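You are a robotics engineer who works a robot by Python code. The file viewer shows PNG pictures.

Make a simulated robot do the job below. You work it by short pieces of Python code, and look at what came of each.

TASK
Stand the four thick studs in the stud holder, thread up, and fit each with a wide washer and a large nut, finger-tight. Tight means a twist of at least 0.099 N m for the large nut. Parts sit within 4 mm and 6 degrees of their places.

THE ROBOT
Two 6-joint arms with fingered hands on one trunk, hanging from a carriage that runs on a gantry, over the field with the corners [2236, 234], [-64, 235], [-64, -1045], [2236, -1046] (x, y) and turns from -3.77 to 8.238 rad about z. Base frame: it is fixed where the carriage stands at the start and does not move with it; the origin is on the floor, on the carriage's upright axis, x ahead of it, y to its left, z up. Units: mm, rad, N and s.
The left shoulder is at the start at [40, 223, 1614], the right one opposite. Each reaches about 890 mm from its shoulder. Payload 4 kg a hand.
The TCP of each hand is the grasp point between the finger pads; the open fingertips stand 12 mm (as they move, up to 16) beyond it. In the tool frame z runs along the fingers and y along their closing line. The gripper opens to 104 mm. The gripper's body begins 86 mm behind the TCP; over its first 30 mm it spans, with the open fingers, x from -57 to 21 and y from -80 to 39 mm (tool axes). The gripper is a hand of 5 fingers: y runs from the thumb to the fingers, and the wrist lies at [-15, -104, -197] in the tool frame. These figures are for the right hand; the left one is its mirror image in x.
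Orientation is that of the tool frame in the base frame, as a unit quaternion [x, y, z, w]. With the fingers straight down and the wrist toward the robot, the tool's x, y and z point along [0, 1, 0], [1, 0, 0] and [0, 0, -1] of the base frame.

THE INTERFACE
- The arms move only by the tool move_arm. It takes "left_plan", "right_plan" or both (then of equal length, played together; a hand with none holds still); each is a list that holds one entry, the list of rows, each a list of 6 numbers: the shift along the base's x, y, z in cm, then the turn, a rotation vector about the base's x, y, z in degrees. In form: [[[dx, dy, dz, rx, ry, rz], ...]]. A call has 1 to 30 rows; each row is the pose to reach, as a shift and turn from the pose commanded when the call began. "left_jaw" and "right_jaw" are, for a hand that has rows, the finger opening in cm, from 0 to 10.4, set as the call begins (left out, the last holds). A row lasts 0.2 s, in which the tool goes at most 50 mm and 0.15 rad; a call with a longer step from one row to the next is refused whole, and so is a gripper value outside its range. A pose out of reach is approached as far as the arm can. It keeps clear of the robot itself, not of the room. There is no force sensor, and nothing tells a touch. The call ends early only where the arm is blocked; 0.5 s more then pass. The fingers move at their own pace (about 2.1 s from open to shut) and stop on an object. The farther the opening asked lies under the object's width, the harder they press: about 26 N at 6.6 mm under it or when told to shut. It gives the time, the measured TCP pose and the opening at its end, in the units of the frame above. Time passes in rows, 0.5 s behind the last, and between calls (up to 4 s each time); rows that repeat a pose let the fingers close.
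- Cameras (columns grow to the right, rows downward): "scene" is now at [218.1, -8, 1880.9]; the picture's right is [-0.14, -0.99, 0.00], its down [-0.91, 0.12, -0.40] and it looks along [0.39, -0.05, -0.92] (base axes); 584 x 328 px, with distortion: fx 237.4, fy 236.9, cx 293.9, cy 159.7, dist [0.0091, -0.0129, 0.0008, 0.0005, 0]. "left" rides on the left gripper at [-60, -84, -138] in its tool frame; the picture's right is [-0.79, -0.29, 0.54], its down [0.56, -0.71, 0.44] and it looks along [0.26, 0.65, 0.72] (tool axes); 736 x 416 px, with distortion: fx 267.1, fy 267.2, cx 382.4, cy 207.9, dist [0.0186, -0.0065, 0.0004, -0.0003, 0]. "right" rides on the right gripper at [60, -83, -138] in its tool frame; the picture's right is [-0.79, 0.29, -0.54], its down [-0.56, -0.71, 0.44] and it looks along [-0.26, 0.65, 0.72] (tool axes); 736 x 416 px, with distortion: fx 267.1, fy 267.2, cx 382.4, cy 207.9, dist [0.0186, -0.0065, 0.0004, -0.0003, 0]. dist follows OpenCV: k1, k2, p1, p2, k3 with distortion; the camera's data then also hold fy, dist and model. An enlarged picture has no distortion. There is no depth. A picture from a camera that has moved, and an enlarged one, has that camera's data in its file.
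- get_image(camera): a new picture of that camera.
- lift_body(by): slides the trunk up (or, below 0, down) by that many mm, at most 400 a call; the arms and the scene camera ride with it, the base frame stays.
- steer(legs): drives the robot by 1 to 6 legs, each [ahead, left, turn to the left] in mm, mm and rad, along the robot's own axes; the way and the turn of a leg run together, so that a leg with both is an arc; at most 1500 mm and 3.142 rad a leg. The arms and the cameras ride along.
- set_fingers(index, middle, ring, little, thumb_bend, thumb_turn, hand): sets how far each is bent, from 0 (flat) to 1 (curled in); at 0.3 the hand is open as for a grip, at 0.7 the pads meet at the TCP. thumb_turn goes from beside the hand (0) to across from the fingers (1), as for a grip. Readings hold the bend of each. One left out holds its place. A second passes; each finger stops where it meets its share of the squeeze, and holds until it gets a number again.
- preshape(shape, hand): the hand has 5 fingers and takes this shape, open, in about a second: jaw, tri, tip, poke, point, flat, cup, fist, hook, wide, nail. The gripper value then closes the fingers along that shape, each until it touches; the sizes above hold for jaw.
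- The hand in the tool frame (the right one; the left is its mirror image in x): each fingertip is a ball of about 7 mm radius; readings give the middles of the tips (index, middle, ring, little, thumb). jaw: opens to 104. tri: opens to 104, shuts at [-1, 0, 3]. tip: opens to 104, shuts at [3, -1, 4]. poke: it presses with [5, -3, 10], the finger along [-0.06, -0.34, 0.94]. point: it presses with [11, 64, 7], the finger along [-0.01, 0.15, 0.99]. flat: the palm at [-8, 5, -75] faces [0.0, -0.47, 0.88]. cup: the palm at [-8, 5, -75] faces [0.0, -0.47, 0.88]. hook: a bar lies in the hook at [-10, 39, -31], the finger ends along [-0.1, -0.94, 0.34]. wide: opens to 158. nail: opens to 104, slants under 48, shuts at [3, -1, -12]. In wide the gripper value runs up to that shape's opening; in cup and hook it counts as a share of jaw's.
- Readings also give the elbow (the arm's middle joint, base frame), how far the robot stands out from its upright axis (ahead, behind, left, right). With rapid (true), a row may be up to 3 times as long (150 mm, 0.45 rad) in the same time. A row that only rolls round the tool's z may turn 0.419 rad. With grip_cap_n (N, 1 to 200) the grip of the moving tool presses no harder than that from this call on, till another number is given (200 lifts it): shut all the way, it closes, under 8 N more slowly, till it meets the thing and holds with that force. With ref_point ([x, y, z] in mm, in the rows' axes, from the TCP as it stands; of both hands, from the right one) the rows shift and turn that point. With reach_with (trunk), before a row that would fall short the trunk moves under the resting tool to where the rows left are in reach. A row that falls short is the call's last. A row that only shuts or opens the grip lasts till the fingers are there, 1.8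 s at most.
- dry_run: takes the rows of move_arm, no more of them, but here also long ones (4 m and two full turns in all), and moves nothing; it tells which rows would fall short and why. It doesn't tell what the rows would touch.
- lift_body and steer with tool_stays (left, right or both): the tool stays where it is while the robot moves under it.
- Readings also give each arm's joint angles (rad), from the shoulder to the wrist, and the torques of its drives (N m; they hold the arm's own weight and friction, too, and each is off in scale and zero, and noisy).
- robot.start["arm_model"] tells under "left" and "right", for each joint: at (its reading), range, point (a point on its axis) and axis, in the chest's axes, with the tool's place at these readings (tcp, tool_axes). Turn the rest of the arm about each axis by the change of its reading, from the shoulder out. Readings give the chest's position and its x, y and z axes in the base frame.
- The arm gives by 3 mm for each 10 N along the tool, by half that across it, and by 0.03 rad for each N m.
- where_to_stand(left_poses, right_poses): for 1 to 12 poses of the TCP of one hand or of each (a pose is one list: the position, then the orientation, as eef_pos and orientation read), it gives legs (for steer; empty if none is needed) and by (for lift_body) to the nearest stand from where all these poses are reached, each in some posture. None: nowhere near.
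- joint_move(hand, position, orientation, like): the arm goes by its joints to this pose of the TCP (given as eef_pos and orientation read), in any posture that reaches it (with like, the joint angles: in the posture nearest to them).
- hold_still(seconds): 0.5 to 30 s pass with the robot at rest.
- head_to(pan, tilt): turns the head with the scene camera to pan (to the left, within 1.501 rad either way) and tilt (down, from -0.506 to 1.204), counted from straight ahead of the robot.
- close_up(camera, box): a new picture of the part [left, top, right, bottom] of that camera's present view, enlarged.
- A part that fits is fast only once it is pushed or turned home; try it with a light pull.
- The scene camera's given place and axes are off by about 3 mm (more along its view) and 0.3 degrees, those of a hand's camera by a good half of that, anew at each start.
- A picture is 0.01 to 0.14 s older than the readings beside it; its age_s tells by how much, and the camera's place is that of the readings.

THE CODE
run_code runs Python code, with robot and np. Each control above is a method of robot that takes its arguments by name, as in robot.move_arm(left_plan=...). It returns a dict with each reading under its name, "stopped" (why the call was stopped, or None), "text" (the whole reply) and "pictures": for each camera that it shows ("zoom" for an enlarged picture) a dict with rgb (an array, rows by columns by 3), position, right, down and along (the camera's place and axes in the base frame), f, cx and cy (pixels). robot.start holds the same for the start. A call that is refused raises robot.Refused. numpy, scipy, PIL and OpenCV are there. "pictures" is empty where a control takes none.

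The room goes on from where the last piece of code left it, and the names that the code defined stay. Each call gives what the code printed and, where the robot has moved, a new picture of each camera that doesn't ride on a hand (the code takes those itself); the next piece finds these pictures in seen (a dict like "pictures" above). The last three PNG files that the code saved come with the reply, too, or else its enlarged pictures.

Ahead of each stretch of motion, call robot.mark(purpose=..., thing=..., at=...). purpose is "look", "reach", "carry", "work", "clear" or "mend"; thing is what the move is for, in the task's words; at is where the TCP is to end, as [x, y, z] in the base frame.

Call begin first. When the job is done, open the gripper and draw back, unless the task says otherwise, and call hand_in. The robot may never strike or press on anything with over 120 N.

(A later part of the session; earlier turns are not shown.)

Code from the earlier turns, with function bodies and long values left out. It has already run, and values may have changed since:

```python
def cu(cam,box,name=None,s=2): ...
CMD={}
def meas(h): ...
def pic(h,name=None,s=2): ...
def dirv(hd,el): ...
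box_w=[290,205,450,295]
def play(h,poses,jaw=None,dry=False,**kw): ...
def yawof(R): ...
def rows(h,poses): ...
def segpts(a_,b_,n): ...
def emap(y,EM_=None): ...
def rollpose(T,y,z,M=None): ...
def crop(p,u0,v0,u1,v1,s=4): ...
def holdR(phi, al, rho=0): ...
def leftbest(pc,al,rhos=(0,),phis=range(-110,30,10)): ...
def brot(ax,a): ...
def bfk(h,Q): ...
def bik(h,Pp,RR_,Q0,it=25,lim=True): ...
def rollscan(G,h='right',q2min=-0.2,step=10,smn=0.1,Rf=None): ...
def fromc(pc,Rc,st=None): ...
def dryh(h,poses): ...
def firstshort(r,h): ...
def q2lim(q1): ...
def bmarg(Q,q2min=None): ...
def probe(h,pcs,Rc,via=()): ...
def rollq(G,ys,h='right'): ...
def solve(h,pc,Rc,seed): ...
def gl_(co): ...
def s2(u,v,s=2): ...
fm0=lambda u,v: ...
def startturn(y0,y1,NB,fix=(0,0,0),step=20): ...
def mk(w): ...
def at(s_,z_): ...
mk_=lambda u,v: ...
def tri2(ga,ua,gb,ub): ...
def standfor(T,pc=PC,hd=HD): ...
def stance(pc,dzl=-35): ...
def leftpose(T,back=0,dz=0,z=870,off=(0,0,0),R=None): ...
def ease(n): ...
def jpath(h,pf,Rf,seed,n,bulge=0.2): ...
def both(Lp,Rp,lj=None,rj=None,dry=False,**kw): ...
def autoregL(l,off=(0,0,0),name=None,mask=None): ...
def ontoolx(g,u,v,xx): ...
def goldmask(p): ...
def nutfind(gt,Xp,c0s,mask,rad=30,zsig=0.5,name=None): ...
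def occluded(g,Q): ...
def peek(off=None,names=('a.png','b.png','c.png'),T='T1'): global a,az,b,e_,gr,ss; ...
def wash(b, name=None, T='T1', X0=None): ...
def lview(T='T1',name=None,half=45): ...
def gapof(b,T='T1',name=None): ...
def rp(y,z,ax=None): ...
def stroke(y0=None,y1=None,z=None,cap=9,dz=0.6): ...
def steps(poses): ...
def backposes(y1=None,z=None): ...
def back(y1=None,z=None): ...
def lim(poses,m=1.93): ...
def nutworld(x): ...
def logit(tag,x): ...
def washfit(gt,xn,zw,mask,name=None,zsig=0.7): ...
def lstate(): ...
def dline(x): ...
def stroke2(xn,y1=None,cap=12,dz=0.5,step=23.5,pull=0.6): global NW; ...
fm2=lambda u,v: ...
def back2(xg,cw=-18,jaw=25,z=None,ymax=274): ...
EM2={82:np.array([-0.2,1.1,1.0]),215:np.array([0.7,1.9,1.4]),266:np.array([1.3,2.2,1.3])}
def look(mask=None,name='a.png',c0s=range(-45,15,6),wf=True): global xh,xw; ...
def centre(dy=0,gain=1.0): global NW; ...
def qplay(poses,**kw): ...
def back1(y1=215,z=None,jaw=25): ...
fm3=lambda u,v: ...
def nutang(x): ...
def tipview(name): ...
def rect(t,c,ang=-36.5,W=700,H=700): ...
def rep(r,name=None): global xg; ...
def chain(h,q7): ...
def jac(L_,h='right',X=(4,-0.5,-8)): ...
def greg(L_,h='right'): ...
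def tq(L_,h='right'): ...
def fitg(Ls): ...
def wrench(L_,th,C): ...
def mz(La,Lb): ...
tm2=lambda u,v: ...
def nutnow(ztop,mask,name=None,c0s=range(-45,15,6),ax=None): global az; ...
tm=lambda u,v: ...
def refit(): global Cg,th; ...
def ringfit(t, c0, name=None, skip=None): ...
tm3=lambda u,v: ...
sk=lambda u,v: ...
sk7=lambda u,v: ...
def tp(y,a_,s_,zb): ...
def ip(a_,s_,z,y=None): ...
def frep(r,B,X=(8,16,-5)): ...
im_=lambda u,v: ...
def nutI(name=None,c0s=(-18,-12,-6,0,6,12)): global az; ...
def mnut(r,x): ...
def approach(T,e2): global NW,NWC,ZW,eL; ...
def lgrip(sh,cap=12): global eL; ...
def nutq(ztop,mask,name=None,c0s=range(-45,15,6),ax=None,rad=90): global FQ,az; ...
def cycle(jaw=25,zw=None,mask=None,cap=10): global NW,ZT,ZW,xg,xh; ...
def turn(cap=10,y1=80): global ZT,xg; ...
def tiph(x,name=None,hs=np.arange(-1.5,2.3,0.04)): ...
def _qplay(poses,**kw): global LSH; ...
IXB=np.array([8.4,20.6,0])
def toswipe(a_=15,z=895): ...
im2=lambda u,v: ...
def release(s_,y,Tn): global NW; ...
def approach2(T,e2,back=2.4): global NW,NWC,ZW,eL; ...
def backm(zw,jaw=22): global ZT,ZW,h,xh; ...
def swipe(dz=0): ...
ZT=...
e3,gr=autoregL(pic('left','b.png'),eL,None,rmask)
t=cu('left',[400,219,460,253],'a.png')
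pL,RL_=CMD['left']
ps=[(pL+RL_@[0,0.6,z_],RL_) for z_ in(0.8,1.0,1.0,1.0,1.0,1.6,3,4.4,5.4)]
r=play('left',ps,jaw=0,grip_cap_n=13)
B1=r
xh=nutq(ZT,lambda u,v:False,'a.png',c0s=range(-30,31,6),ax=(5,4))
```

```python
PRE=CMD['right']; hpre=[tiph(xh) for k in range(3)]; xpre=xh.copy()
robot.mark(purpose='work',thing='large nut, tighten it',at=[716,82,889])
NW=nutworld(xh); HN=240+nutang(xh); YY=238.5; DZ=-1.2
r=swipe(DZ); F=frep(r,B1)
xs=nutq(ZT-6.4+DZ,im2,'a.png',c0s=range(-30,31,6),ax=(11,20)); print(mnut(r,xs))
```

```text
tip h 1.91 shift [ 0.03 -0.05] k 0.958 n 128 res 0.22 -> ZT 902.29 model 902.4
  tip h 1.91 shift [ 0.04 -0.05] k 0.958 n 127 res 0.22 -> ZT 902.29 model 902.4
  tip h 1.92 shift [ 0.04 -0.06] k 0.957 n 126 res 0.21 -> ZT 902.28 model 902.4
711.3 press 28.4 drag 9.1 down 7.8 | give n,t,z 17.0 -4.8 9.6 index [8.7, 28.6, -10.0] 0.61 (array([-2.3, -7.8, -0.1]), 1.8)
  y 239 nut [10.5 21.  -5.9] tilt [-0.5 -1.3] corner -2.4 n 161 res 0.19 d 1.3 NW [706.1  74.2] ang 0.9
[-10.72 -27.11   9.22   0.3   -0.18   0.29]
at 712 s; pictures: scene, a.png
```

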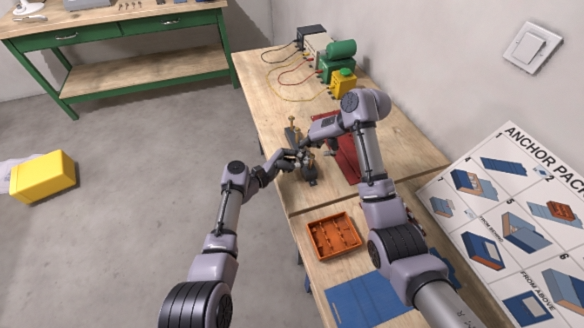

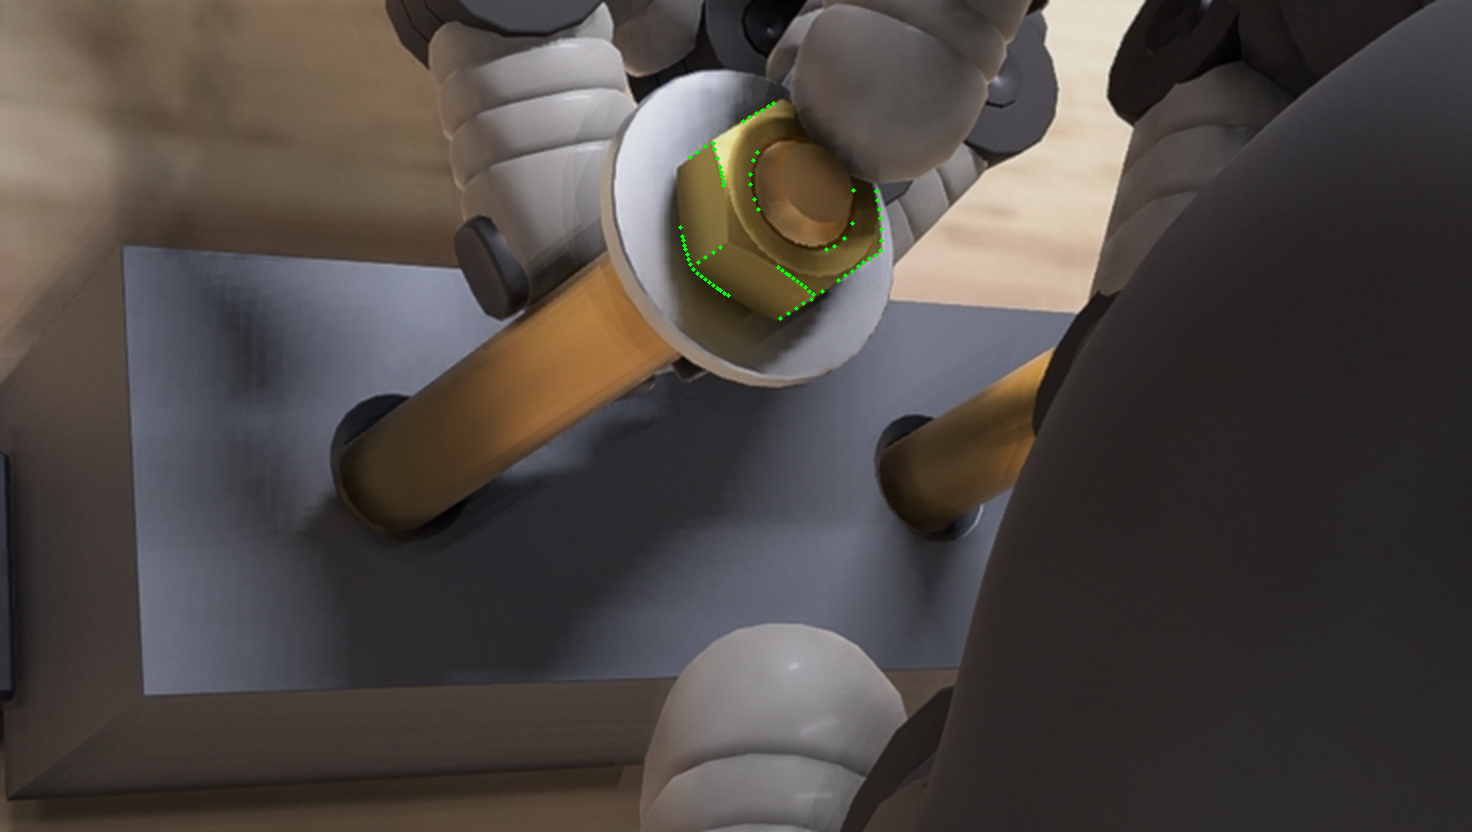

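```python
r=qplay([ip(-20.4,9.0,890+DZ,YY-4),ip(-20.2,10.3,890+DZ,YY-8),ip(-20,11.3,890+DZ,YY-12)]); F=frep(r,B1)
xs=nutq(ZT-6.4+DZ,im2,'a.png',c0s=range(-36,20,6),ax=(13,19)); print(mnut(r,xs)); t=cu('left',[385,205,475,256],'b.png')
```

```text
715.2 press 0.4 drag -0.2 down -0.3 | give n,t,z -2.0 0.8 4.7 index [7.0, 7.7, -18.0] 0.77 (array([-2.4, -7.8, -0.7]), 3.5)
Traceback (most recent call last):
  File "code342", line 14, in nutq
    with contextlib.redirect_stdout(b): x=nutfit(gt,xs,None,zs=Xp[2],zsig=0.5,tilt=0.04,w=(3,2,2),mask=mask)
                                          ~~~~~~^^^^^^^^^^^^^^^^^^^^^^^^^^^^^^^^^^^^^^^^^^^^^^^^^^^^^^^^^^^^
  File "code162", line 38, in nutfit
    s=least_squares(f,x,loss='cauchy',f_scale=0.5); x=s.x
  File "code162", line 37, in <lambda>
    f=lambda x:np.r_[np.sum((proj(gt,W(x,Q))-O)*NN,1),x[3:5]/tilt*0.3,[] if zs is None else [(x[2]-zs)/zsig*0.3]*12]
                                     ~^^^^^
  File "code162", line 24, in W
    def W(x,Q): X,u,v,n=nutframe(x); return X+Q@np.array([u,v,n])
                                              ~^~~~~~~~~~~~~~~~~~
ValueError: matmul: Input operand 1 has a mismatch in its core dimension 0, with gufunc signature (n?,k),(k,m?)->(n?,m?) (size 3 is different from 0)
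at 715 s; pictures: scene, 1514_zoom.png
```

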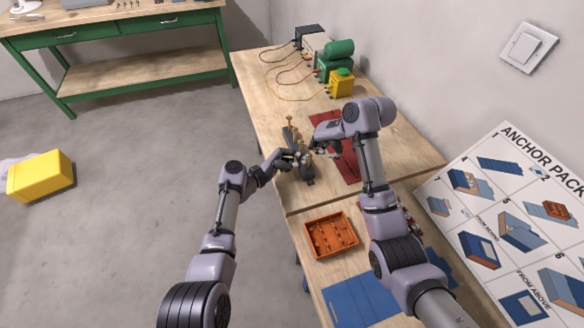

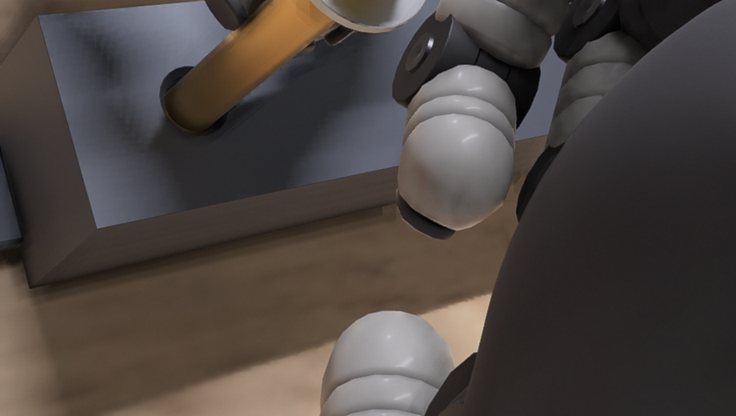

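```python
print(r['left_fingertips'],r['right_fingertips'],r['right_gripper_width'])
z=cu('right',[290,160,450,250],'a.png'); l=pic('left','b.png'); t=cu('left',[400,212,470,252],'c.png')
```

```text
[[-6.6, 6.1, 4.2], [10.1, 6.8, 1.9], [27.2, -6.3, -61.2], [41.8, -9.3, -66.1], [0.1, -4.9, 1.0]] [[7.0, 7.7, -18.0], [-9.8, -4.8, -46.9], [-25.4, -6.9, -55.8], [-41.8, -8.3, -62.2], [-1.0, -21.3, -12.9]] 22.0
at 715 s; pictures: a.png, b.png, c.png
```

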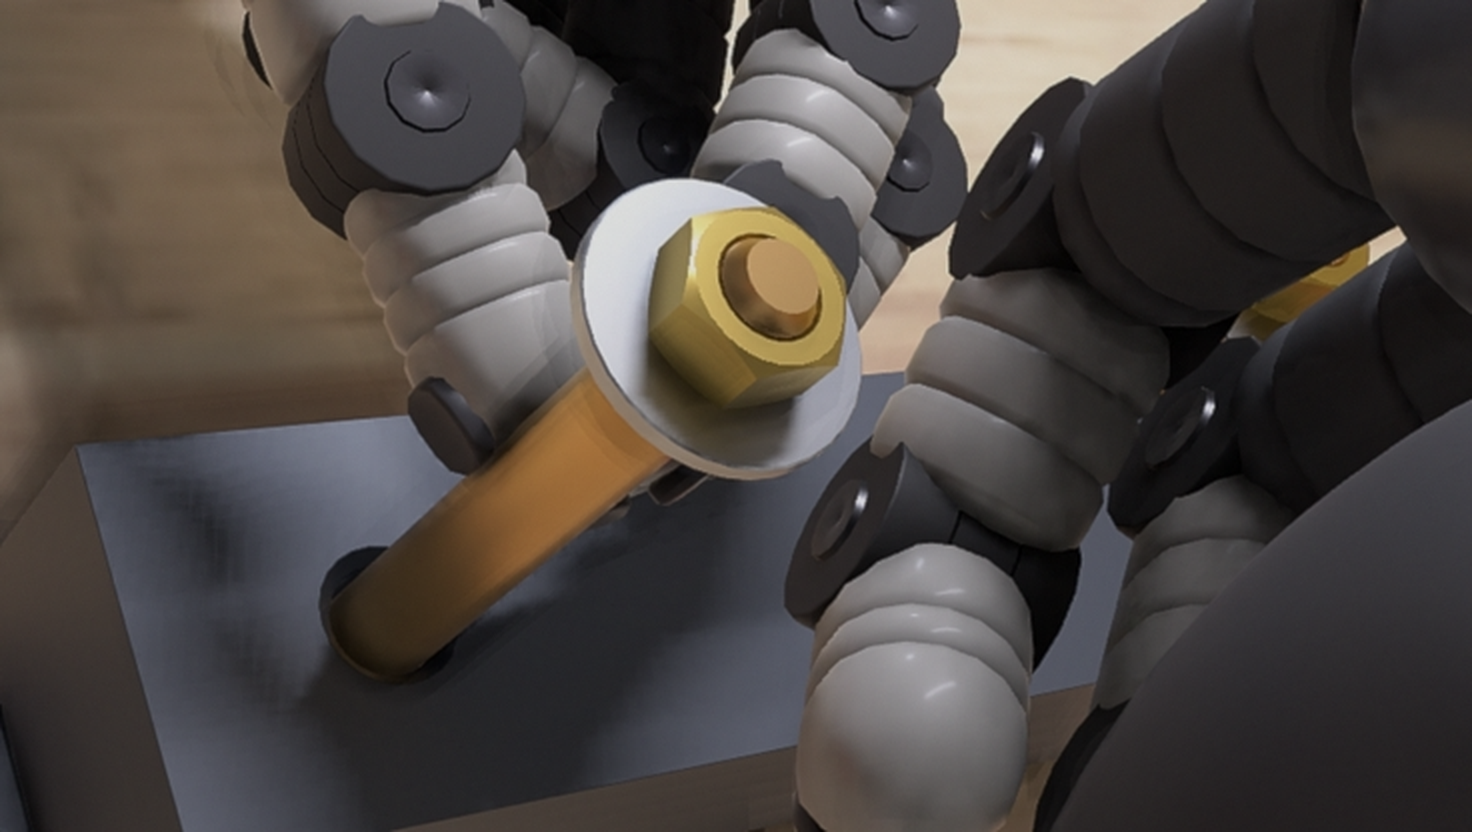

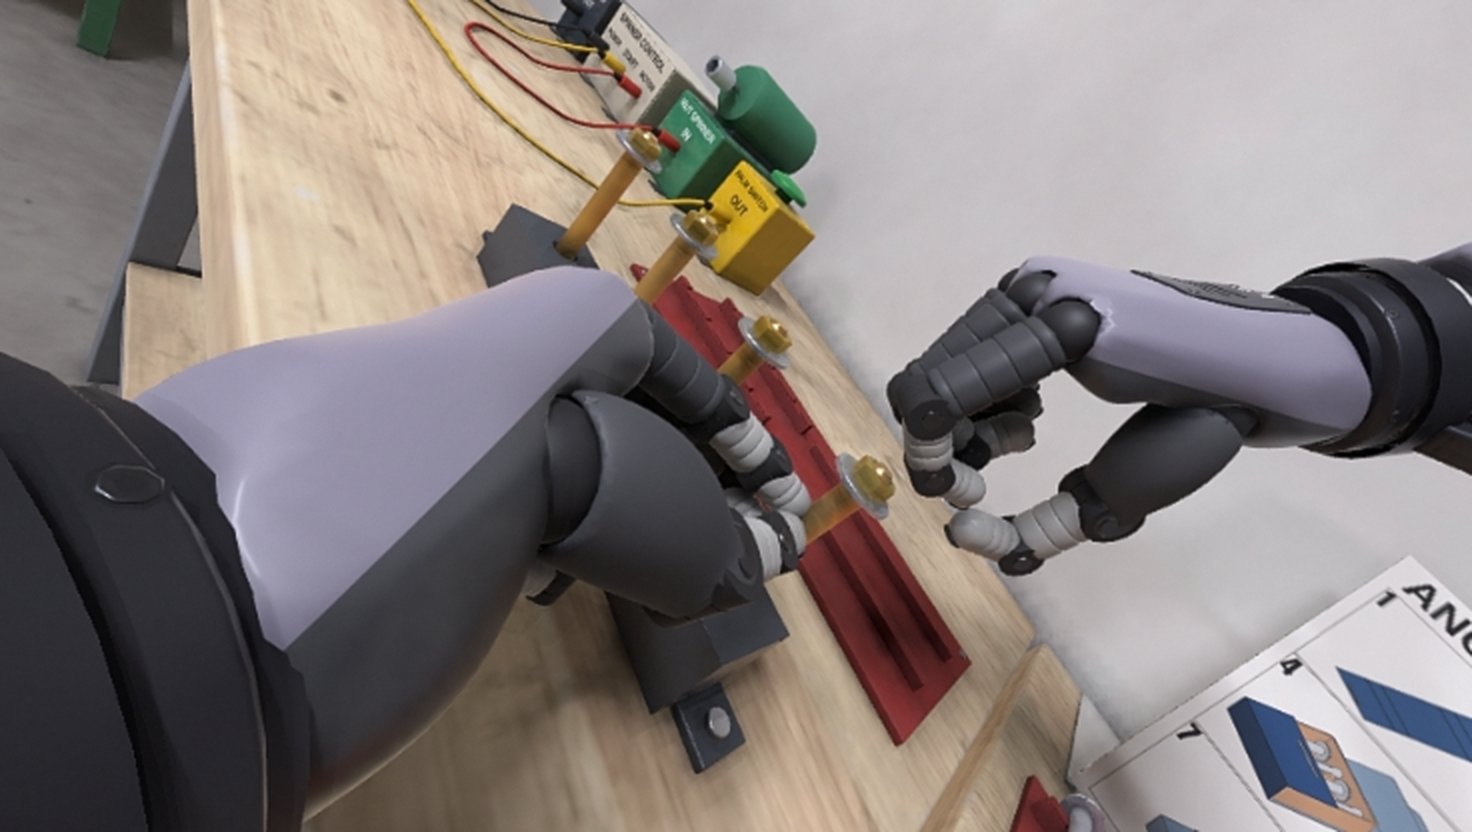

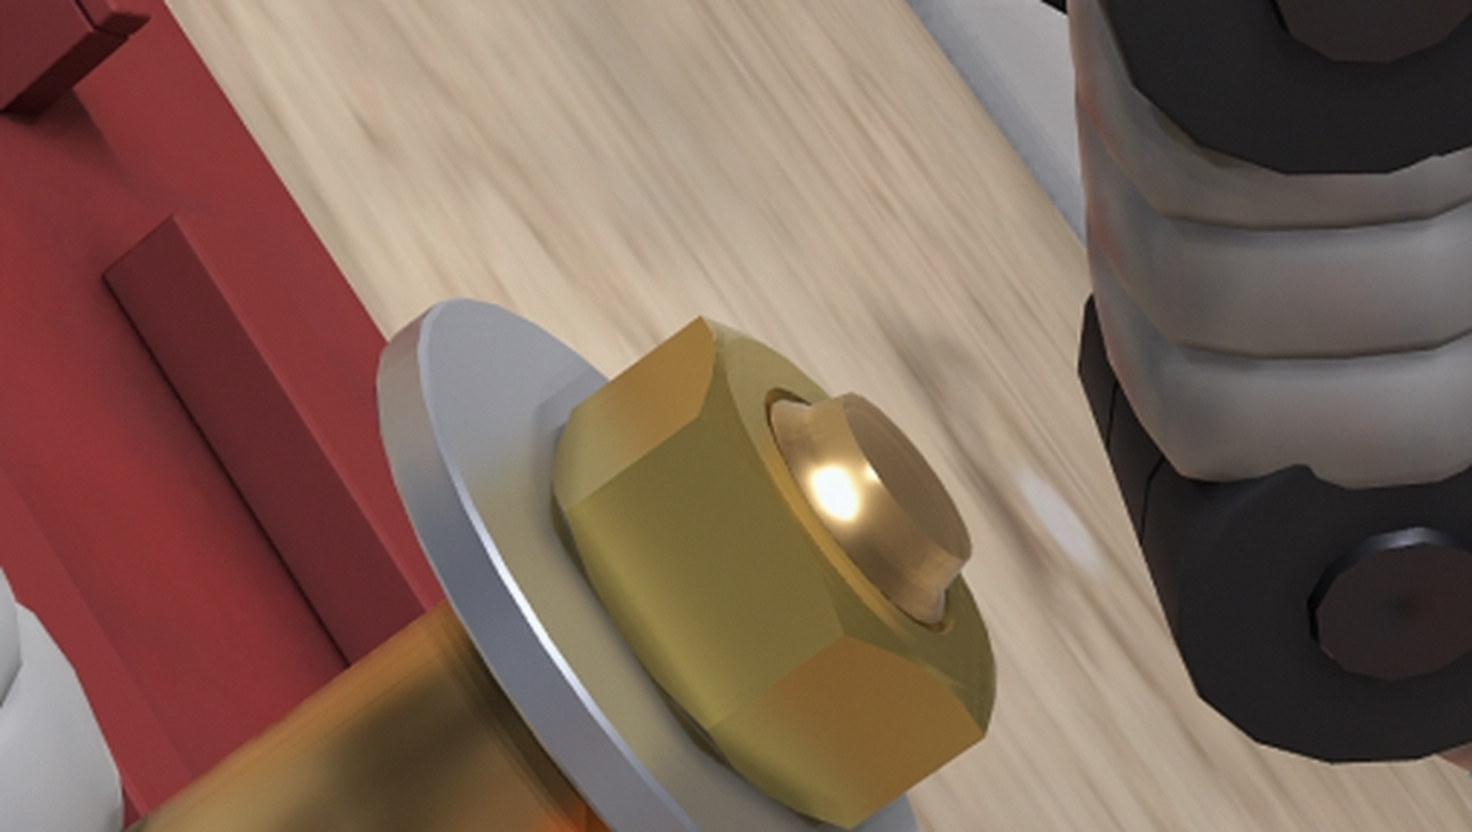

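```python
x=ringfit2(t,(907,478),183,'c.png')
box0=box_w; box_w=[290,160,450,250]
xs=nutq(ZT-3,lambda u,v:False,'a.png',c0s=range(-30,36,6),ax=(19,35),rad=160); box_w=box0
h=tiph(xs,'b.png',hs=np.arange(1.2,2.4,0.03))
```

```text
h 1.894 dist 176.9 tilt [1.6 1.5] n 151 res 0.15
  y 226 nut [ 24.2  38.7 -11.9] tilt [-0.1 -2.8] corner 12.6 n 199 res 0.17 d 10.0 NW [699.9  53. ] ang 33.9
  tip h 1.88 shift [-0.03 -0.  ] k 0.967 n 130 res 0.21 -> ZT 902.32 model 902.4
at 715 s; pictures: c.png, a.png, b.png
```

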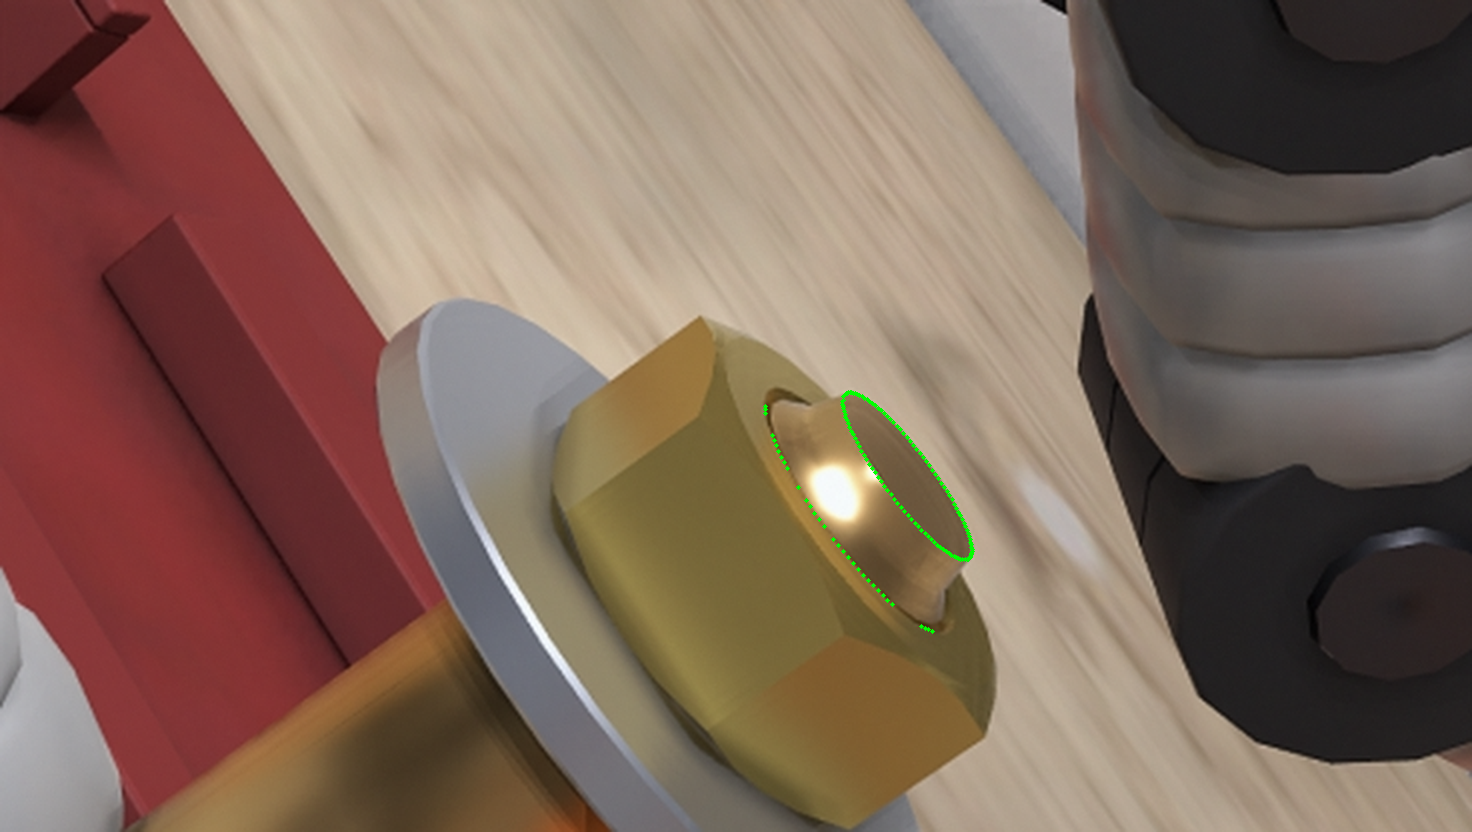

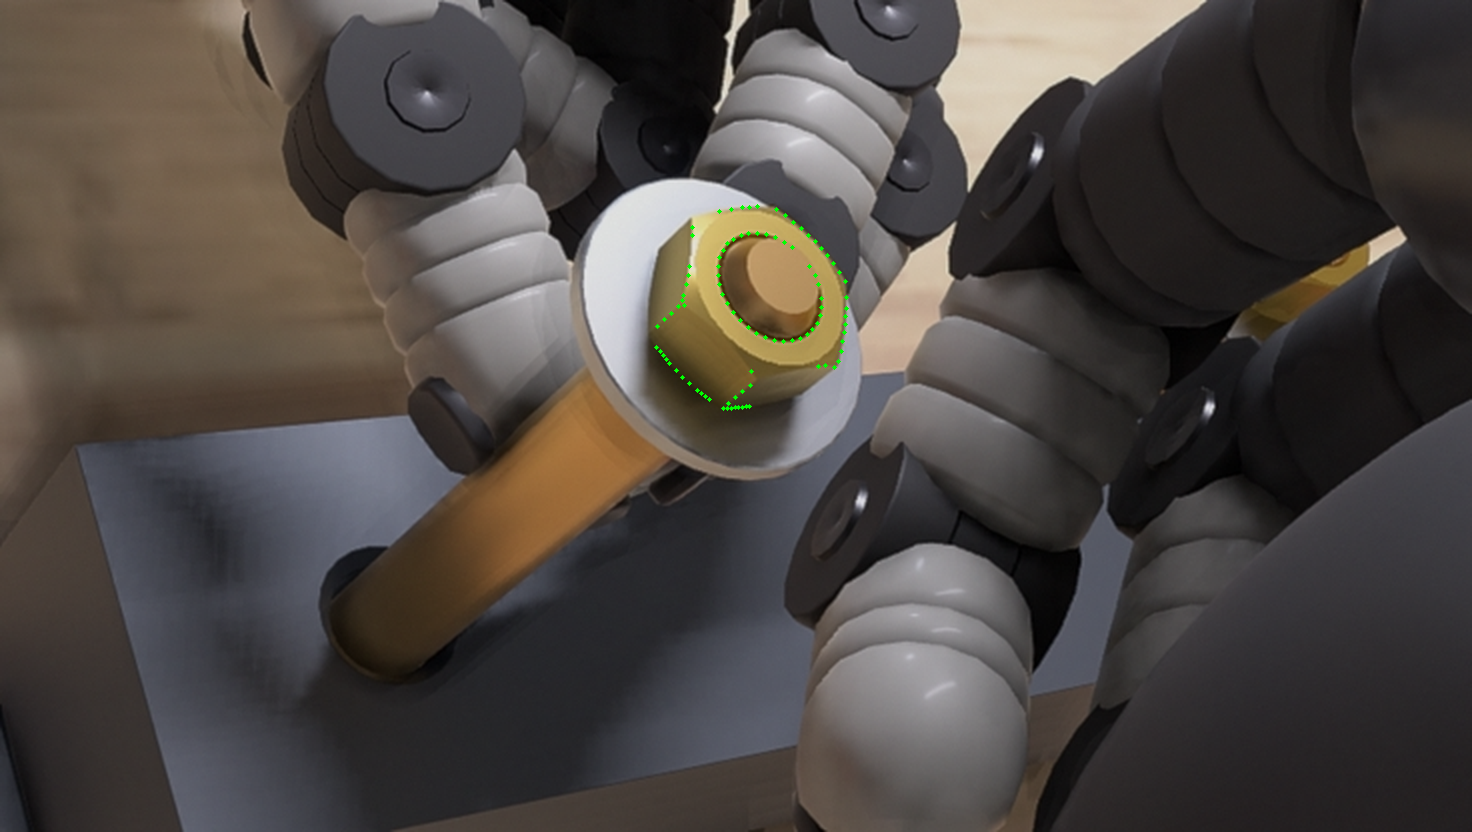

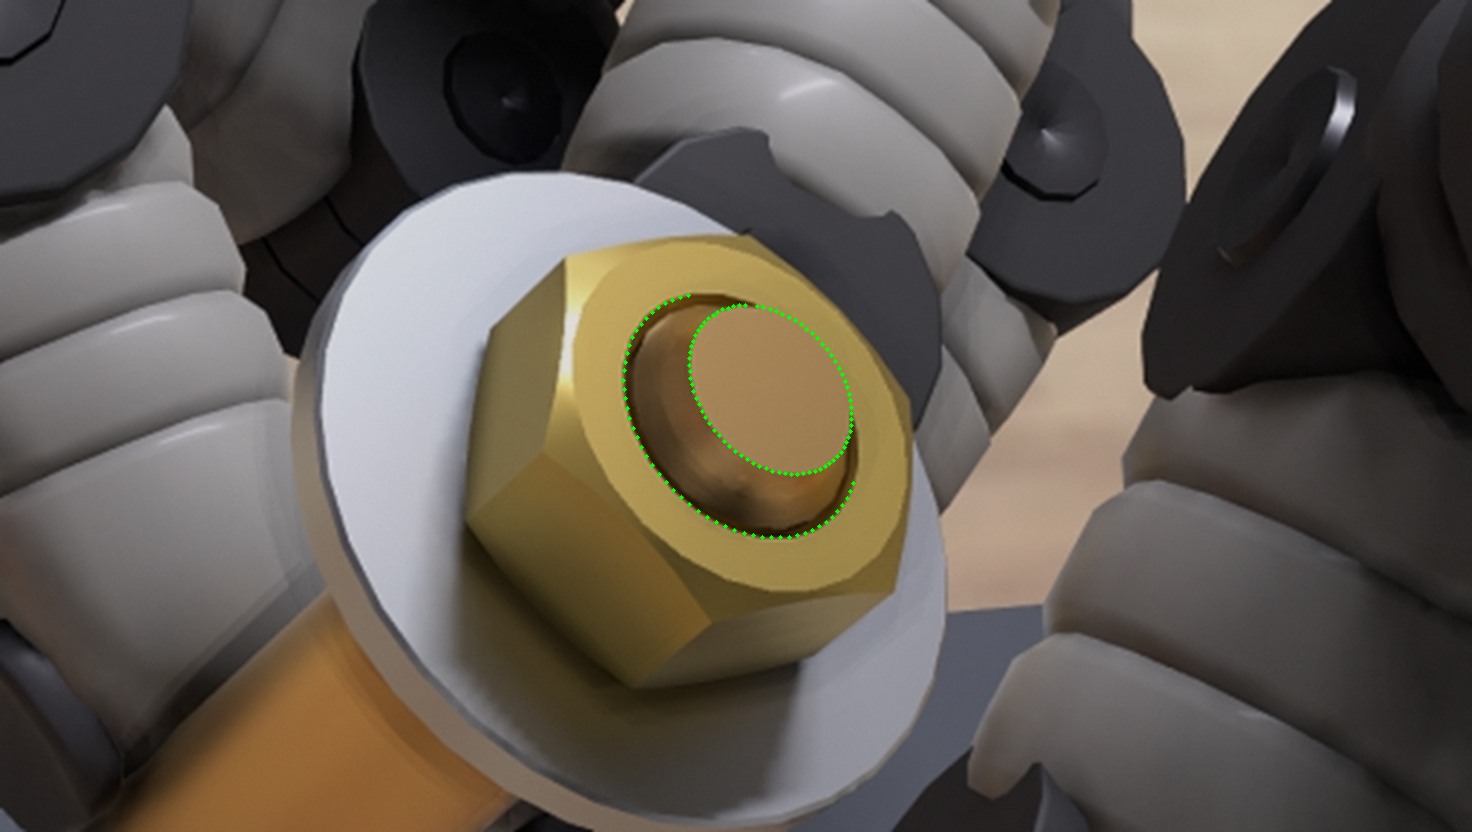

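```python
NW=np.array([700.3,53.4]); HN=240+nutang(xs); YY=270
p0,R0=CMD['right']; y0=yawof(R0)%360; n0=dirv(HN,0); A1=IXB.copy()
I0=(p0+R0@IXB+emap(y0,EM2))[:2]; I1=NW+15.5*n0[:2]; N_=NW.copy(); ps=[]
for k,(f,z_) in enumerate(zip([0,0.12,0.4,0.7,0.92,1,1,1],[898,906,909,909,907,902,897,894.5])):
    NW=I0+(I1-I0)*f; ps.append(rp(y0+(YY-y0)*min(1,(k+1)/7),z_,IXB))
NW=N_; robot.mark(purpose='mend',thing='large nut, off which the nail slid',at=ps[-1][0].round().tolist())
B1=qplay(ps); print(B1['t'],B1['right_fingertips'][0],lstate(),(meas('right')[0]-CMD['right'][0]).round(1))
xh=nutq(ZT,lambda u,v:False,'a.png',c0s=range(-30,31,6),ax=(8,5))
```

```text
717.3 [7.8, 19.7, -12.2] (array([-2.2, -8. , -0.8]), 2.5) [ 1.  -0.3  4.7]
  y 270 nut [10.   2.  -6.4] tilt [ 1.6 -2.1] corner -3.7 n 176 res 0.18 d 5.8 NW [703.   56.5] ang 33.7
at 717 s; pictures: scene, a.png
```

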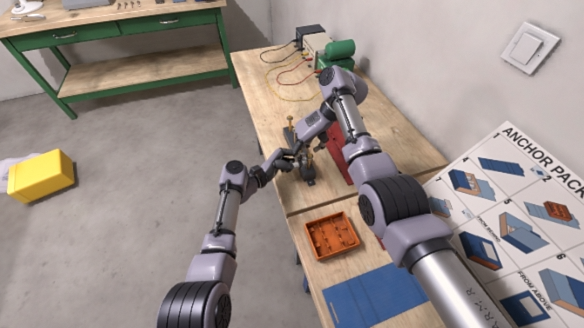

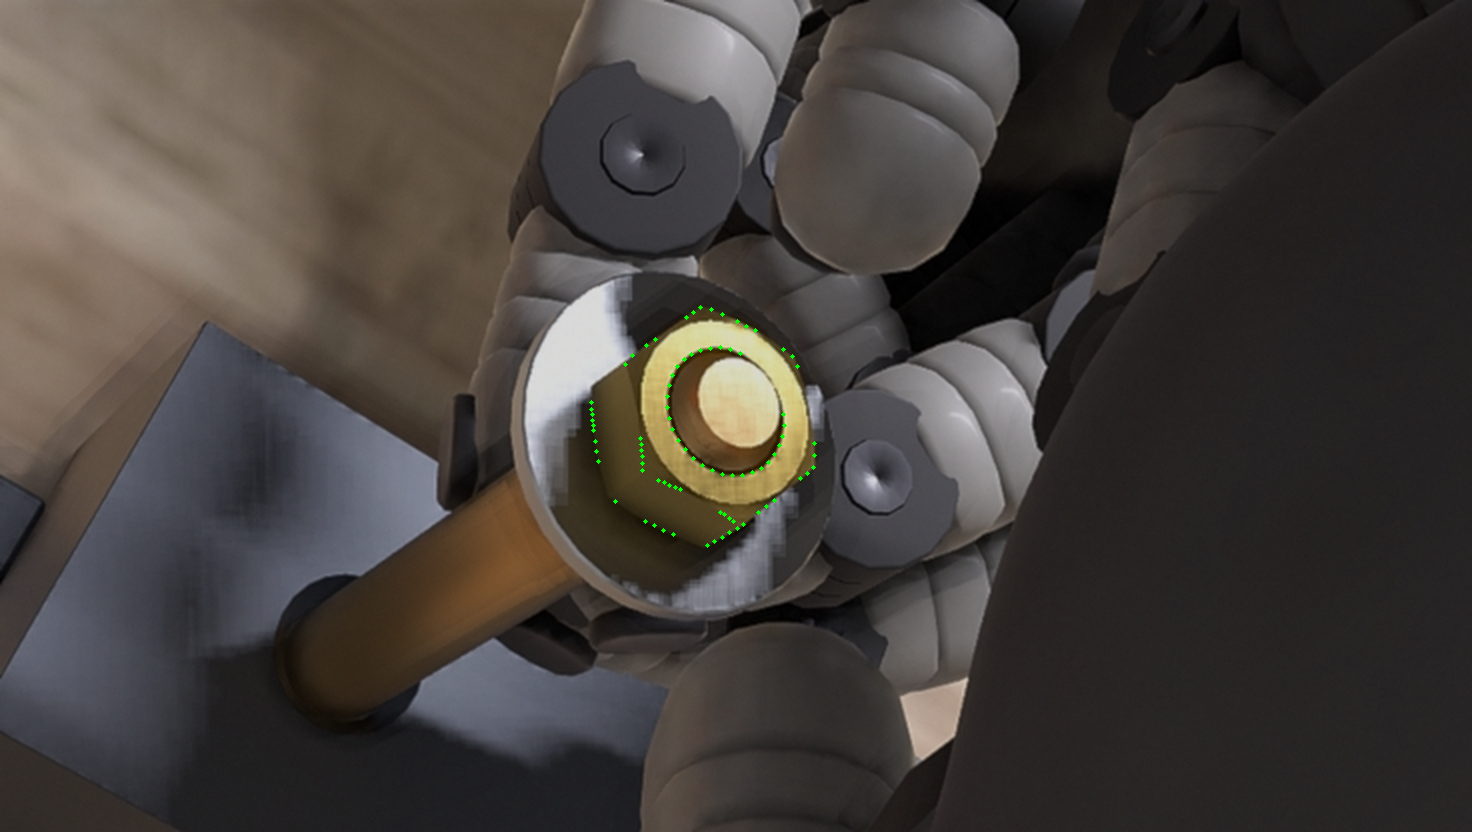

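```python
robot.mark(purpose='work',thing='large nut, tighten it',at=[686,97,889])
NW=nutworld(xh); HN=240+nutang(xh); YY=270; DZ=-1.2
r=swipe(DZ); F=frep(r,B1)
xs=nutq(ZT-6.4+DZ,im2,'a.png',c0s=range(-30,31,6),ax=(11,20)); print(mnut(r,xs))
```

```text
!! t: 719.6
left_eef_pos: [697.5, 43.1, 869.1]
left_orientation: [-0.454, 0.614, 0.382, 0.521]
left_gripper_width: 2.2
left_shape: tri
left_bend: [0.69, 0.7, 0.99, 0.99, 0.72, 1.0]
left_fingertips: [[-6.0, 6.5, 4.2], [9.7, 7.3, 3.3], [27.2, -6.3, -61.2], [41.8, -9.3, -66.1], [0.0, -3.7, 1.3]]
left_join
719.6 press 26.1 drag 1.8 down 10.9 | give n,t,z 0.0 0.0 0.0 index [9.4, 30.6, -8.4] 0.59 (array([-2.1, -8.1, -0.7]), 2.2)
  y 270 nut [ 7.7 23.3  2.9] tilt [-3.9 -3.2] corner 15.9 n 84 res 0.29 d -2.0 NW [701.1  56.3] ang 14.4
[ -3.39 -25.46  11.1    0.35   0.09  -0.01]
at 720 s; pictures: scene, a.png
```

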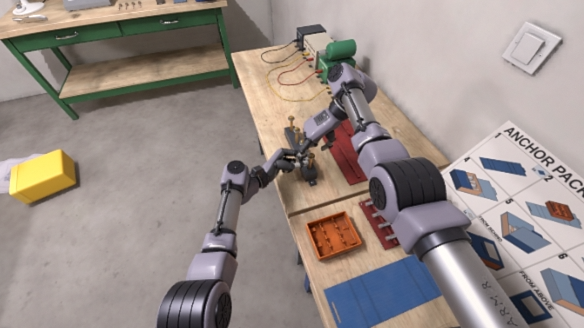

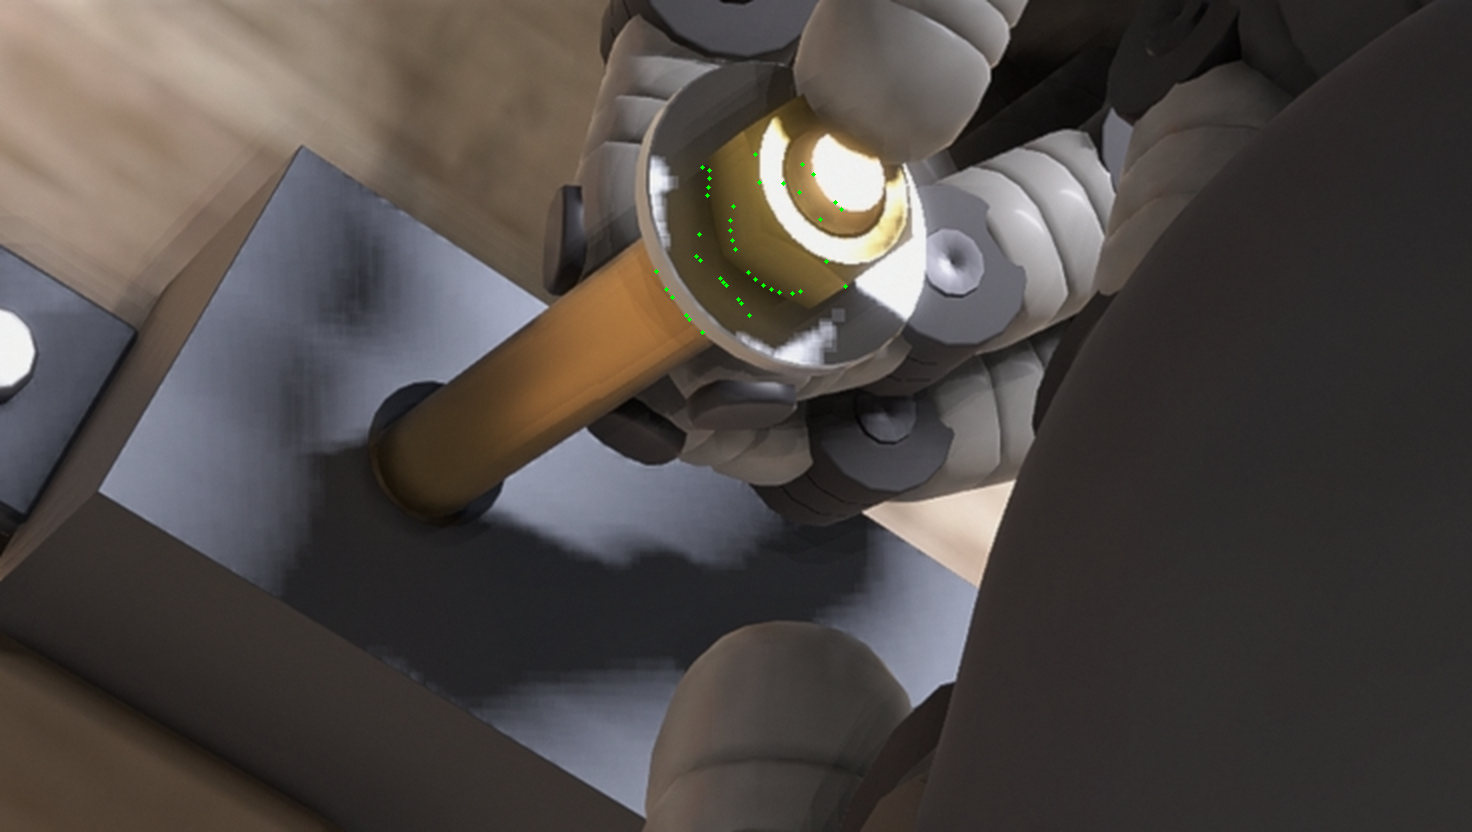

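```python
print(r['stopped']); print('\n'.join(l[:400] for l in r['text'].split('\n') if not l.startswith('left')))
print(CMD['right'][0], ip(-19,0.8,890+DZ,YY)[0], ip(-20.5,7.5,890+DZ,YY)[0]); print(robot.start['arm_model']['right']['range'])
```

```text
None
t: 719.6
right_eef_pos: [692.0, 77.4, 896.4]
right_orientation: [1.0, 0.003, -0.002, 0.012]
right_gripper_width: 44.9
right_shape: nail
right_bend: [0.59, 0.93, 0.95, 0.96, 0.43, 1.0]
right_fingertips: [[9.4, 30.6, -8.4], [-9.8, -4.8, -46.9], [-25.4, -6.9, -55.8], [-41.8, -8.3, -62.2], [0.3, -21.6, -13.2]]
right_joint angles: [1.33, 0.087, 0.0, 0.375, 0.693, -1.763, -1.602]
right_joint torques: [13.48, 12.85, 0.15, 5.34, -7.14, 0.71, -0.51]
right_elbow: [983.2, 95.6, 1121.2]
right hand out of reach, approached as far as the arm can: row 9 (row 9: the arm is stretched; short by 4.0 mm and 0.0 rad)
right joints allow a turn about the tool's z of: [0.0, 0.0]
trunk travel left (down, up): [-345.0, 455.0]
robot x, y, heading: [1347.4, -175.1, 3.084]
stands out: [731.0, 94.0, 298.0, 372.0]
chest position: [1348.4, -177.8, 1172.5]
chest axes: [[-0.9984, 0.0566, 0.001], [-0.0566, -0.9984, 0.0045], [0.0013, 0.0044, 1.0]]
head pan, tilt: [-0.272, 0.902]
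[692.   77.4 896.4] [691.25  93.86 887.5 ] [684.46  94.92 887.5 ]
[[-1.15192, 2.96706], [-0.40143, 2.56563], [0.0, 0.0], [0.03491, 2.51327], [-2.86234, 2.86234], [-2.00713, 2.00713], [-3.00197, 3.00197]]
at 720 s; pictures: none, as the robot has not moved
```

```python
def dr(rows_):
    t_=robot.dry_run(right_plan=[rows_])['text']; print([l[:260] for l in t_.split('\n') if 'row' in l or 'reach' in l])
dr([[0,0,0,0,0,0]]); dr([[-0.2,0,0,0,0,0]]); dr([[-0.4,0,0,0,0,0]]); dr([[-0.6,0,0,0,0,0]]); dr([[-1.0,0,0,0,0,0]])
```

```text
['every row is in reach']
['every row is in reach']
['right hand would fall short: row 1 (row 1: the arm is stretched; short by 4.0 mm and 0.0 rad; the last pose is in reach with the trunk moved by -50.0 mm; with reach_with the robot looks for a place from which the rows are in reach)']
['right hand would fall short: row 1 (row 1: the arm is stretched; short by 6.0 mm and 0.0 rad; the last pose is in reach with the trunk moved by -100.0 mm; with reach_with the robot looks for a place from which the rows are in reach)']
['right hand would fall short: row 1 (row 1: the arm is stretched; short by 10.0 mm and 0.0 rad; no clear posture reaches the last pose from here; it does with the tool turned by [0.0, 0.524, 0.0] rad about the base axes; with reach_with the robot looks for a pl']
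at 724 s; pictures: scene
```

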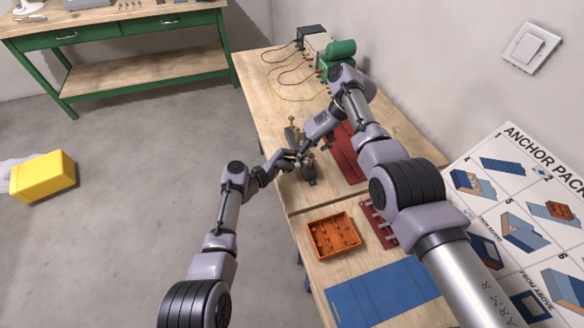

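```python
pT,RT_=ip(-19.5,2.3,890+DZ,YY); CMD['right']=(pT+np.array([3.86,-0.9,0.5]),RT_)
ps=[ip(-19,1,890+DZ,266),ip(-19.6,3.5,890+DZ,263),ip(-20,5.8,890+DZ,260.5),ip(-20,7.3,890+DZ,259),ip(-19.9,8.3,890+DZ,258)]
t_=robot.dry_run(right_plan=[rows('right',ps)])['text']; print([l[:200] for l in t_.split('\n') if 'row' in l])
if 'every row is in reach' in t_:
    r=qplay(ps); F=frep(r,B1)
    xs=nutq(ZT-6.4+DZ,im2,'a.png',c0s=range(-36,20,6),ax=(13,20)); print(mnut(r,xs))
```

```text
['every row is in reach']
728.1 press -1.1 drag 0.1 down 0.6 | give n,t,z -0.9 -3.0 3.4 index [7.4, 16.6, -13.1] 0.72 (array([-1.6, -6.9, -0.5]), 2.7)
  y 258 nut [16.6 19.4 -6. ] tilt [ 0.7 -4.7] corner -9.5 n 31 res 0.03 d 7.6 NW [701.7  75.3] ang 27.5
[ 1.03  1.14  0.69 -0.04  0.01 -0.08]
at 728 s; pictures: scene, a.png
```

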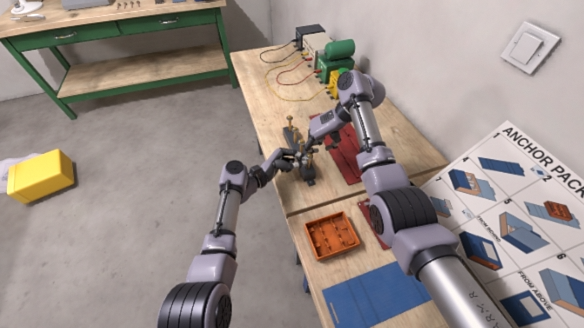

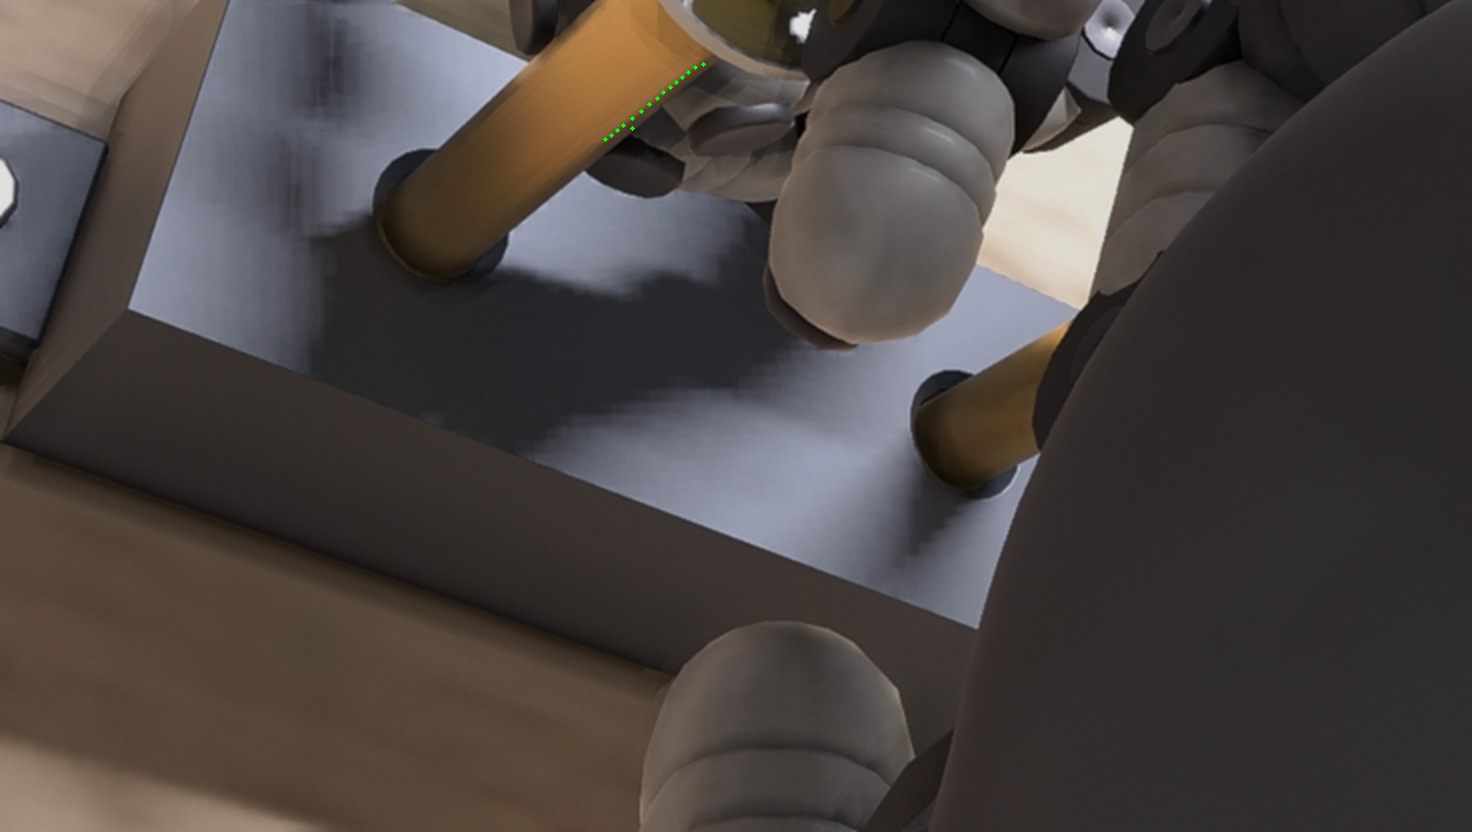

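```python
box_w=[290,150,450,240]
xs=nutq(ZT-3,lambda u,v:False,'a.png',c0s=range(-36,30,6),ax=(12,40),rad=160); box_w=box0
l=pic('left','b.png'); t=cu('left',[400,212,470,252],'c.png'); print(r['right_fingertips'])
```

```text
y 258 nut [ 20.2  41.5 -10.7] tilt [3.6 0.1] corner -6.1 n 101 res 0.26 d 5.4 NW [700.6  53. ] ang 24.1
[[7.4, 16.6, -13.1], [-9.8, -4.8, -46.9], [-25.4, -6.9, -55.8], [-41.8, -8.3, -62.2], [0.3, -21.6, -13.2]]
at 728 s; pictures: a.png, b.png, c.png
```

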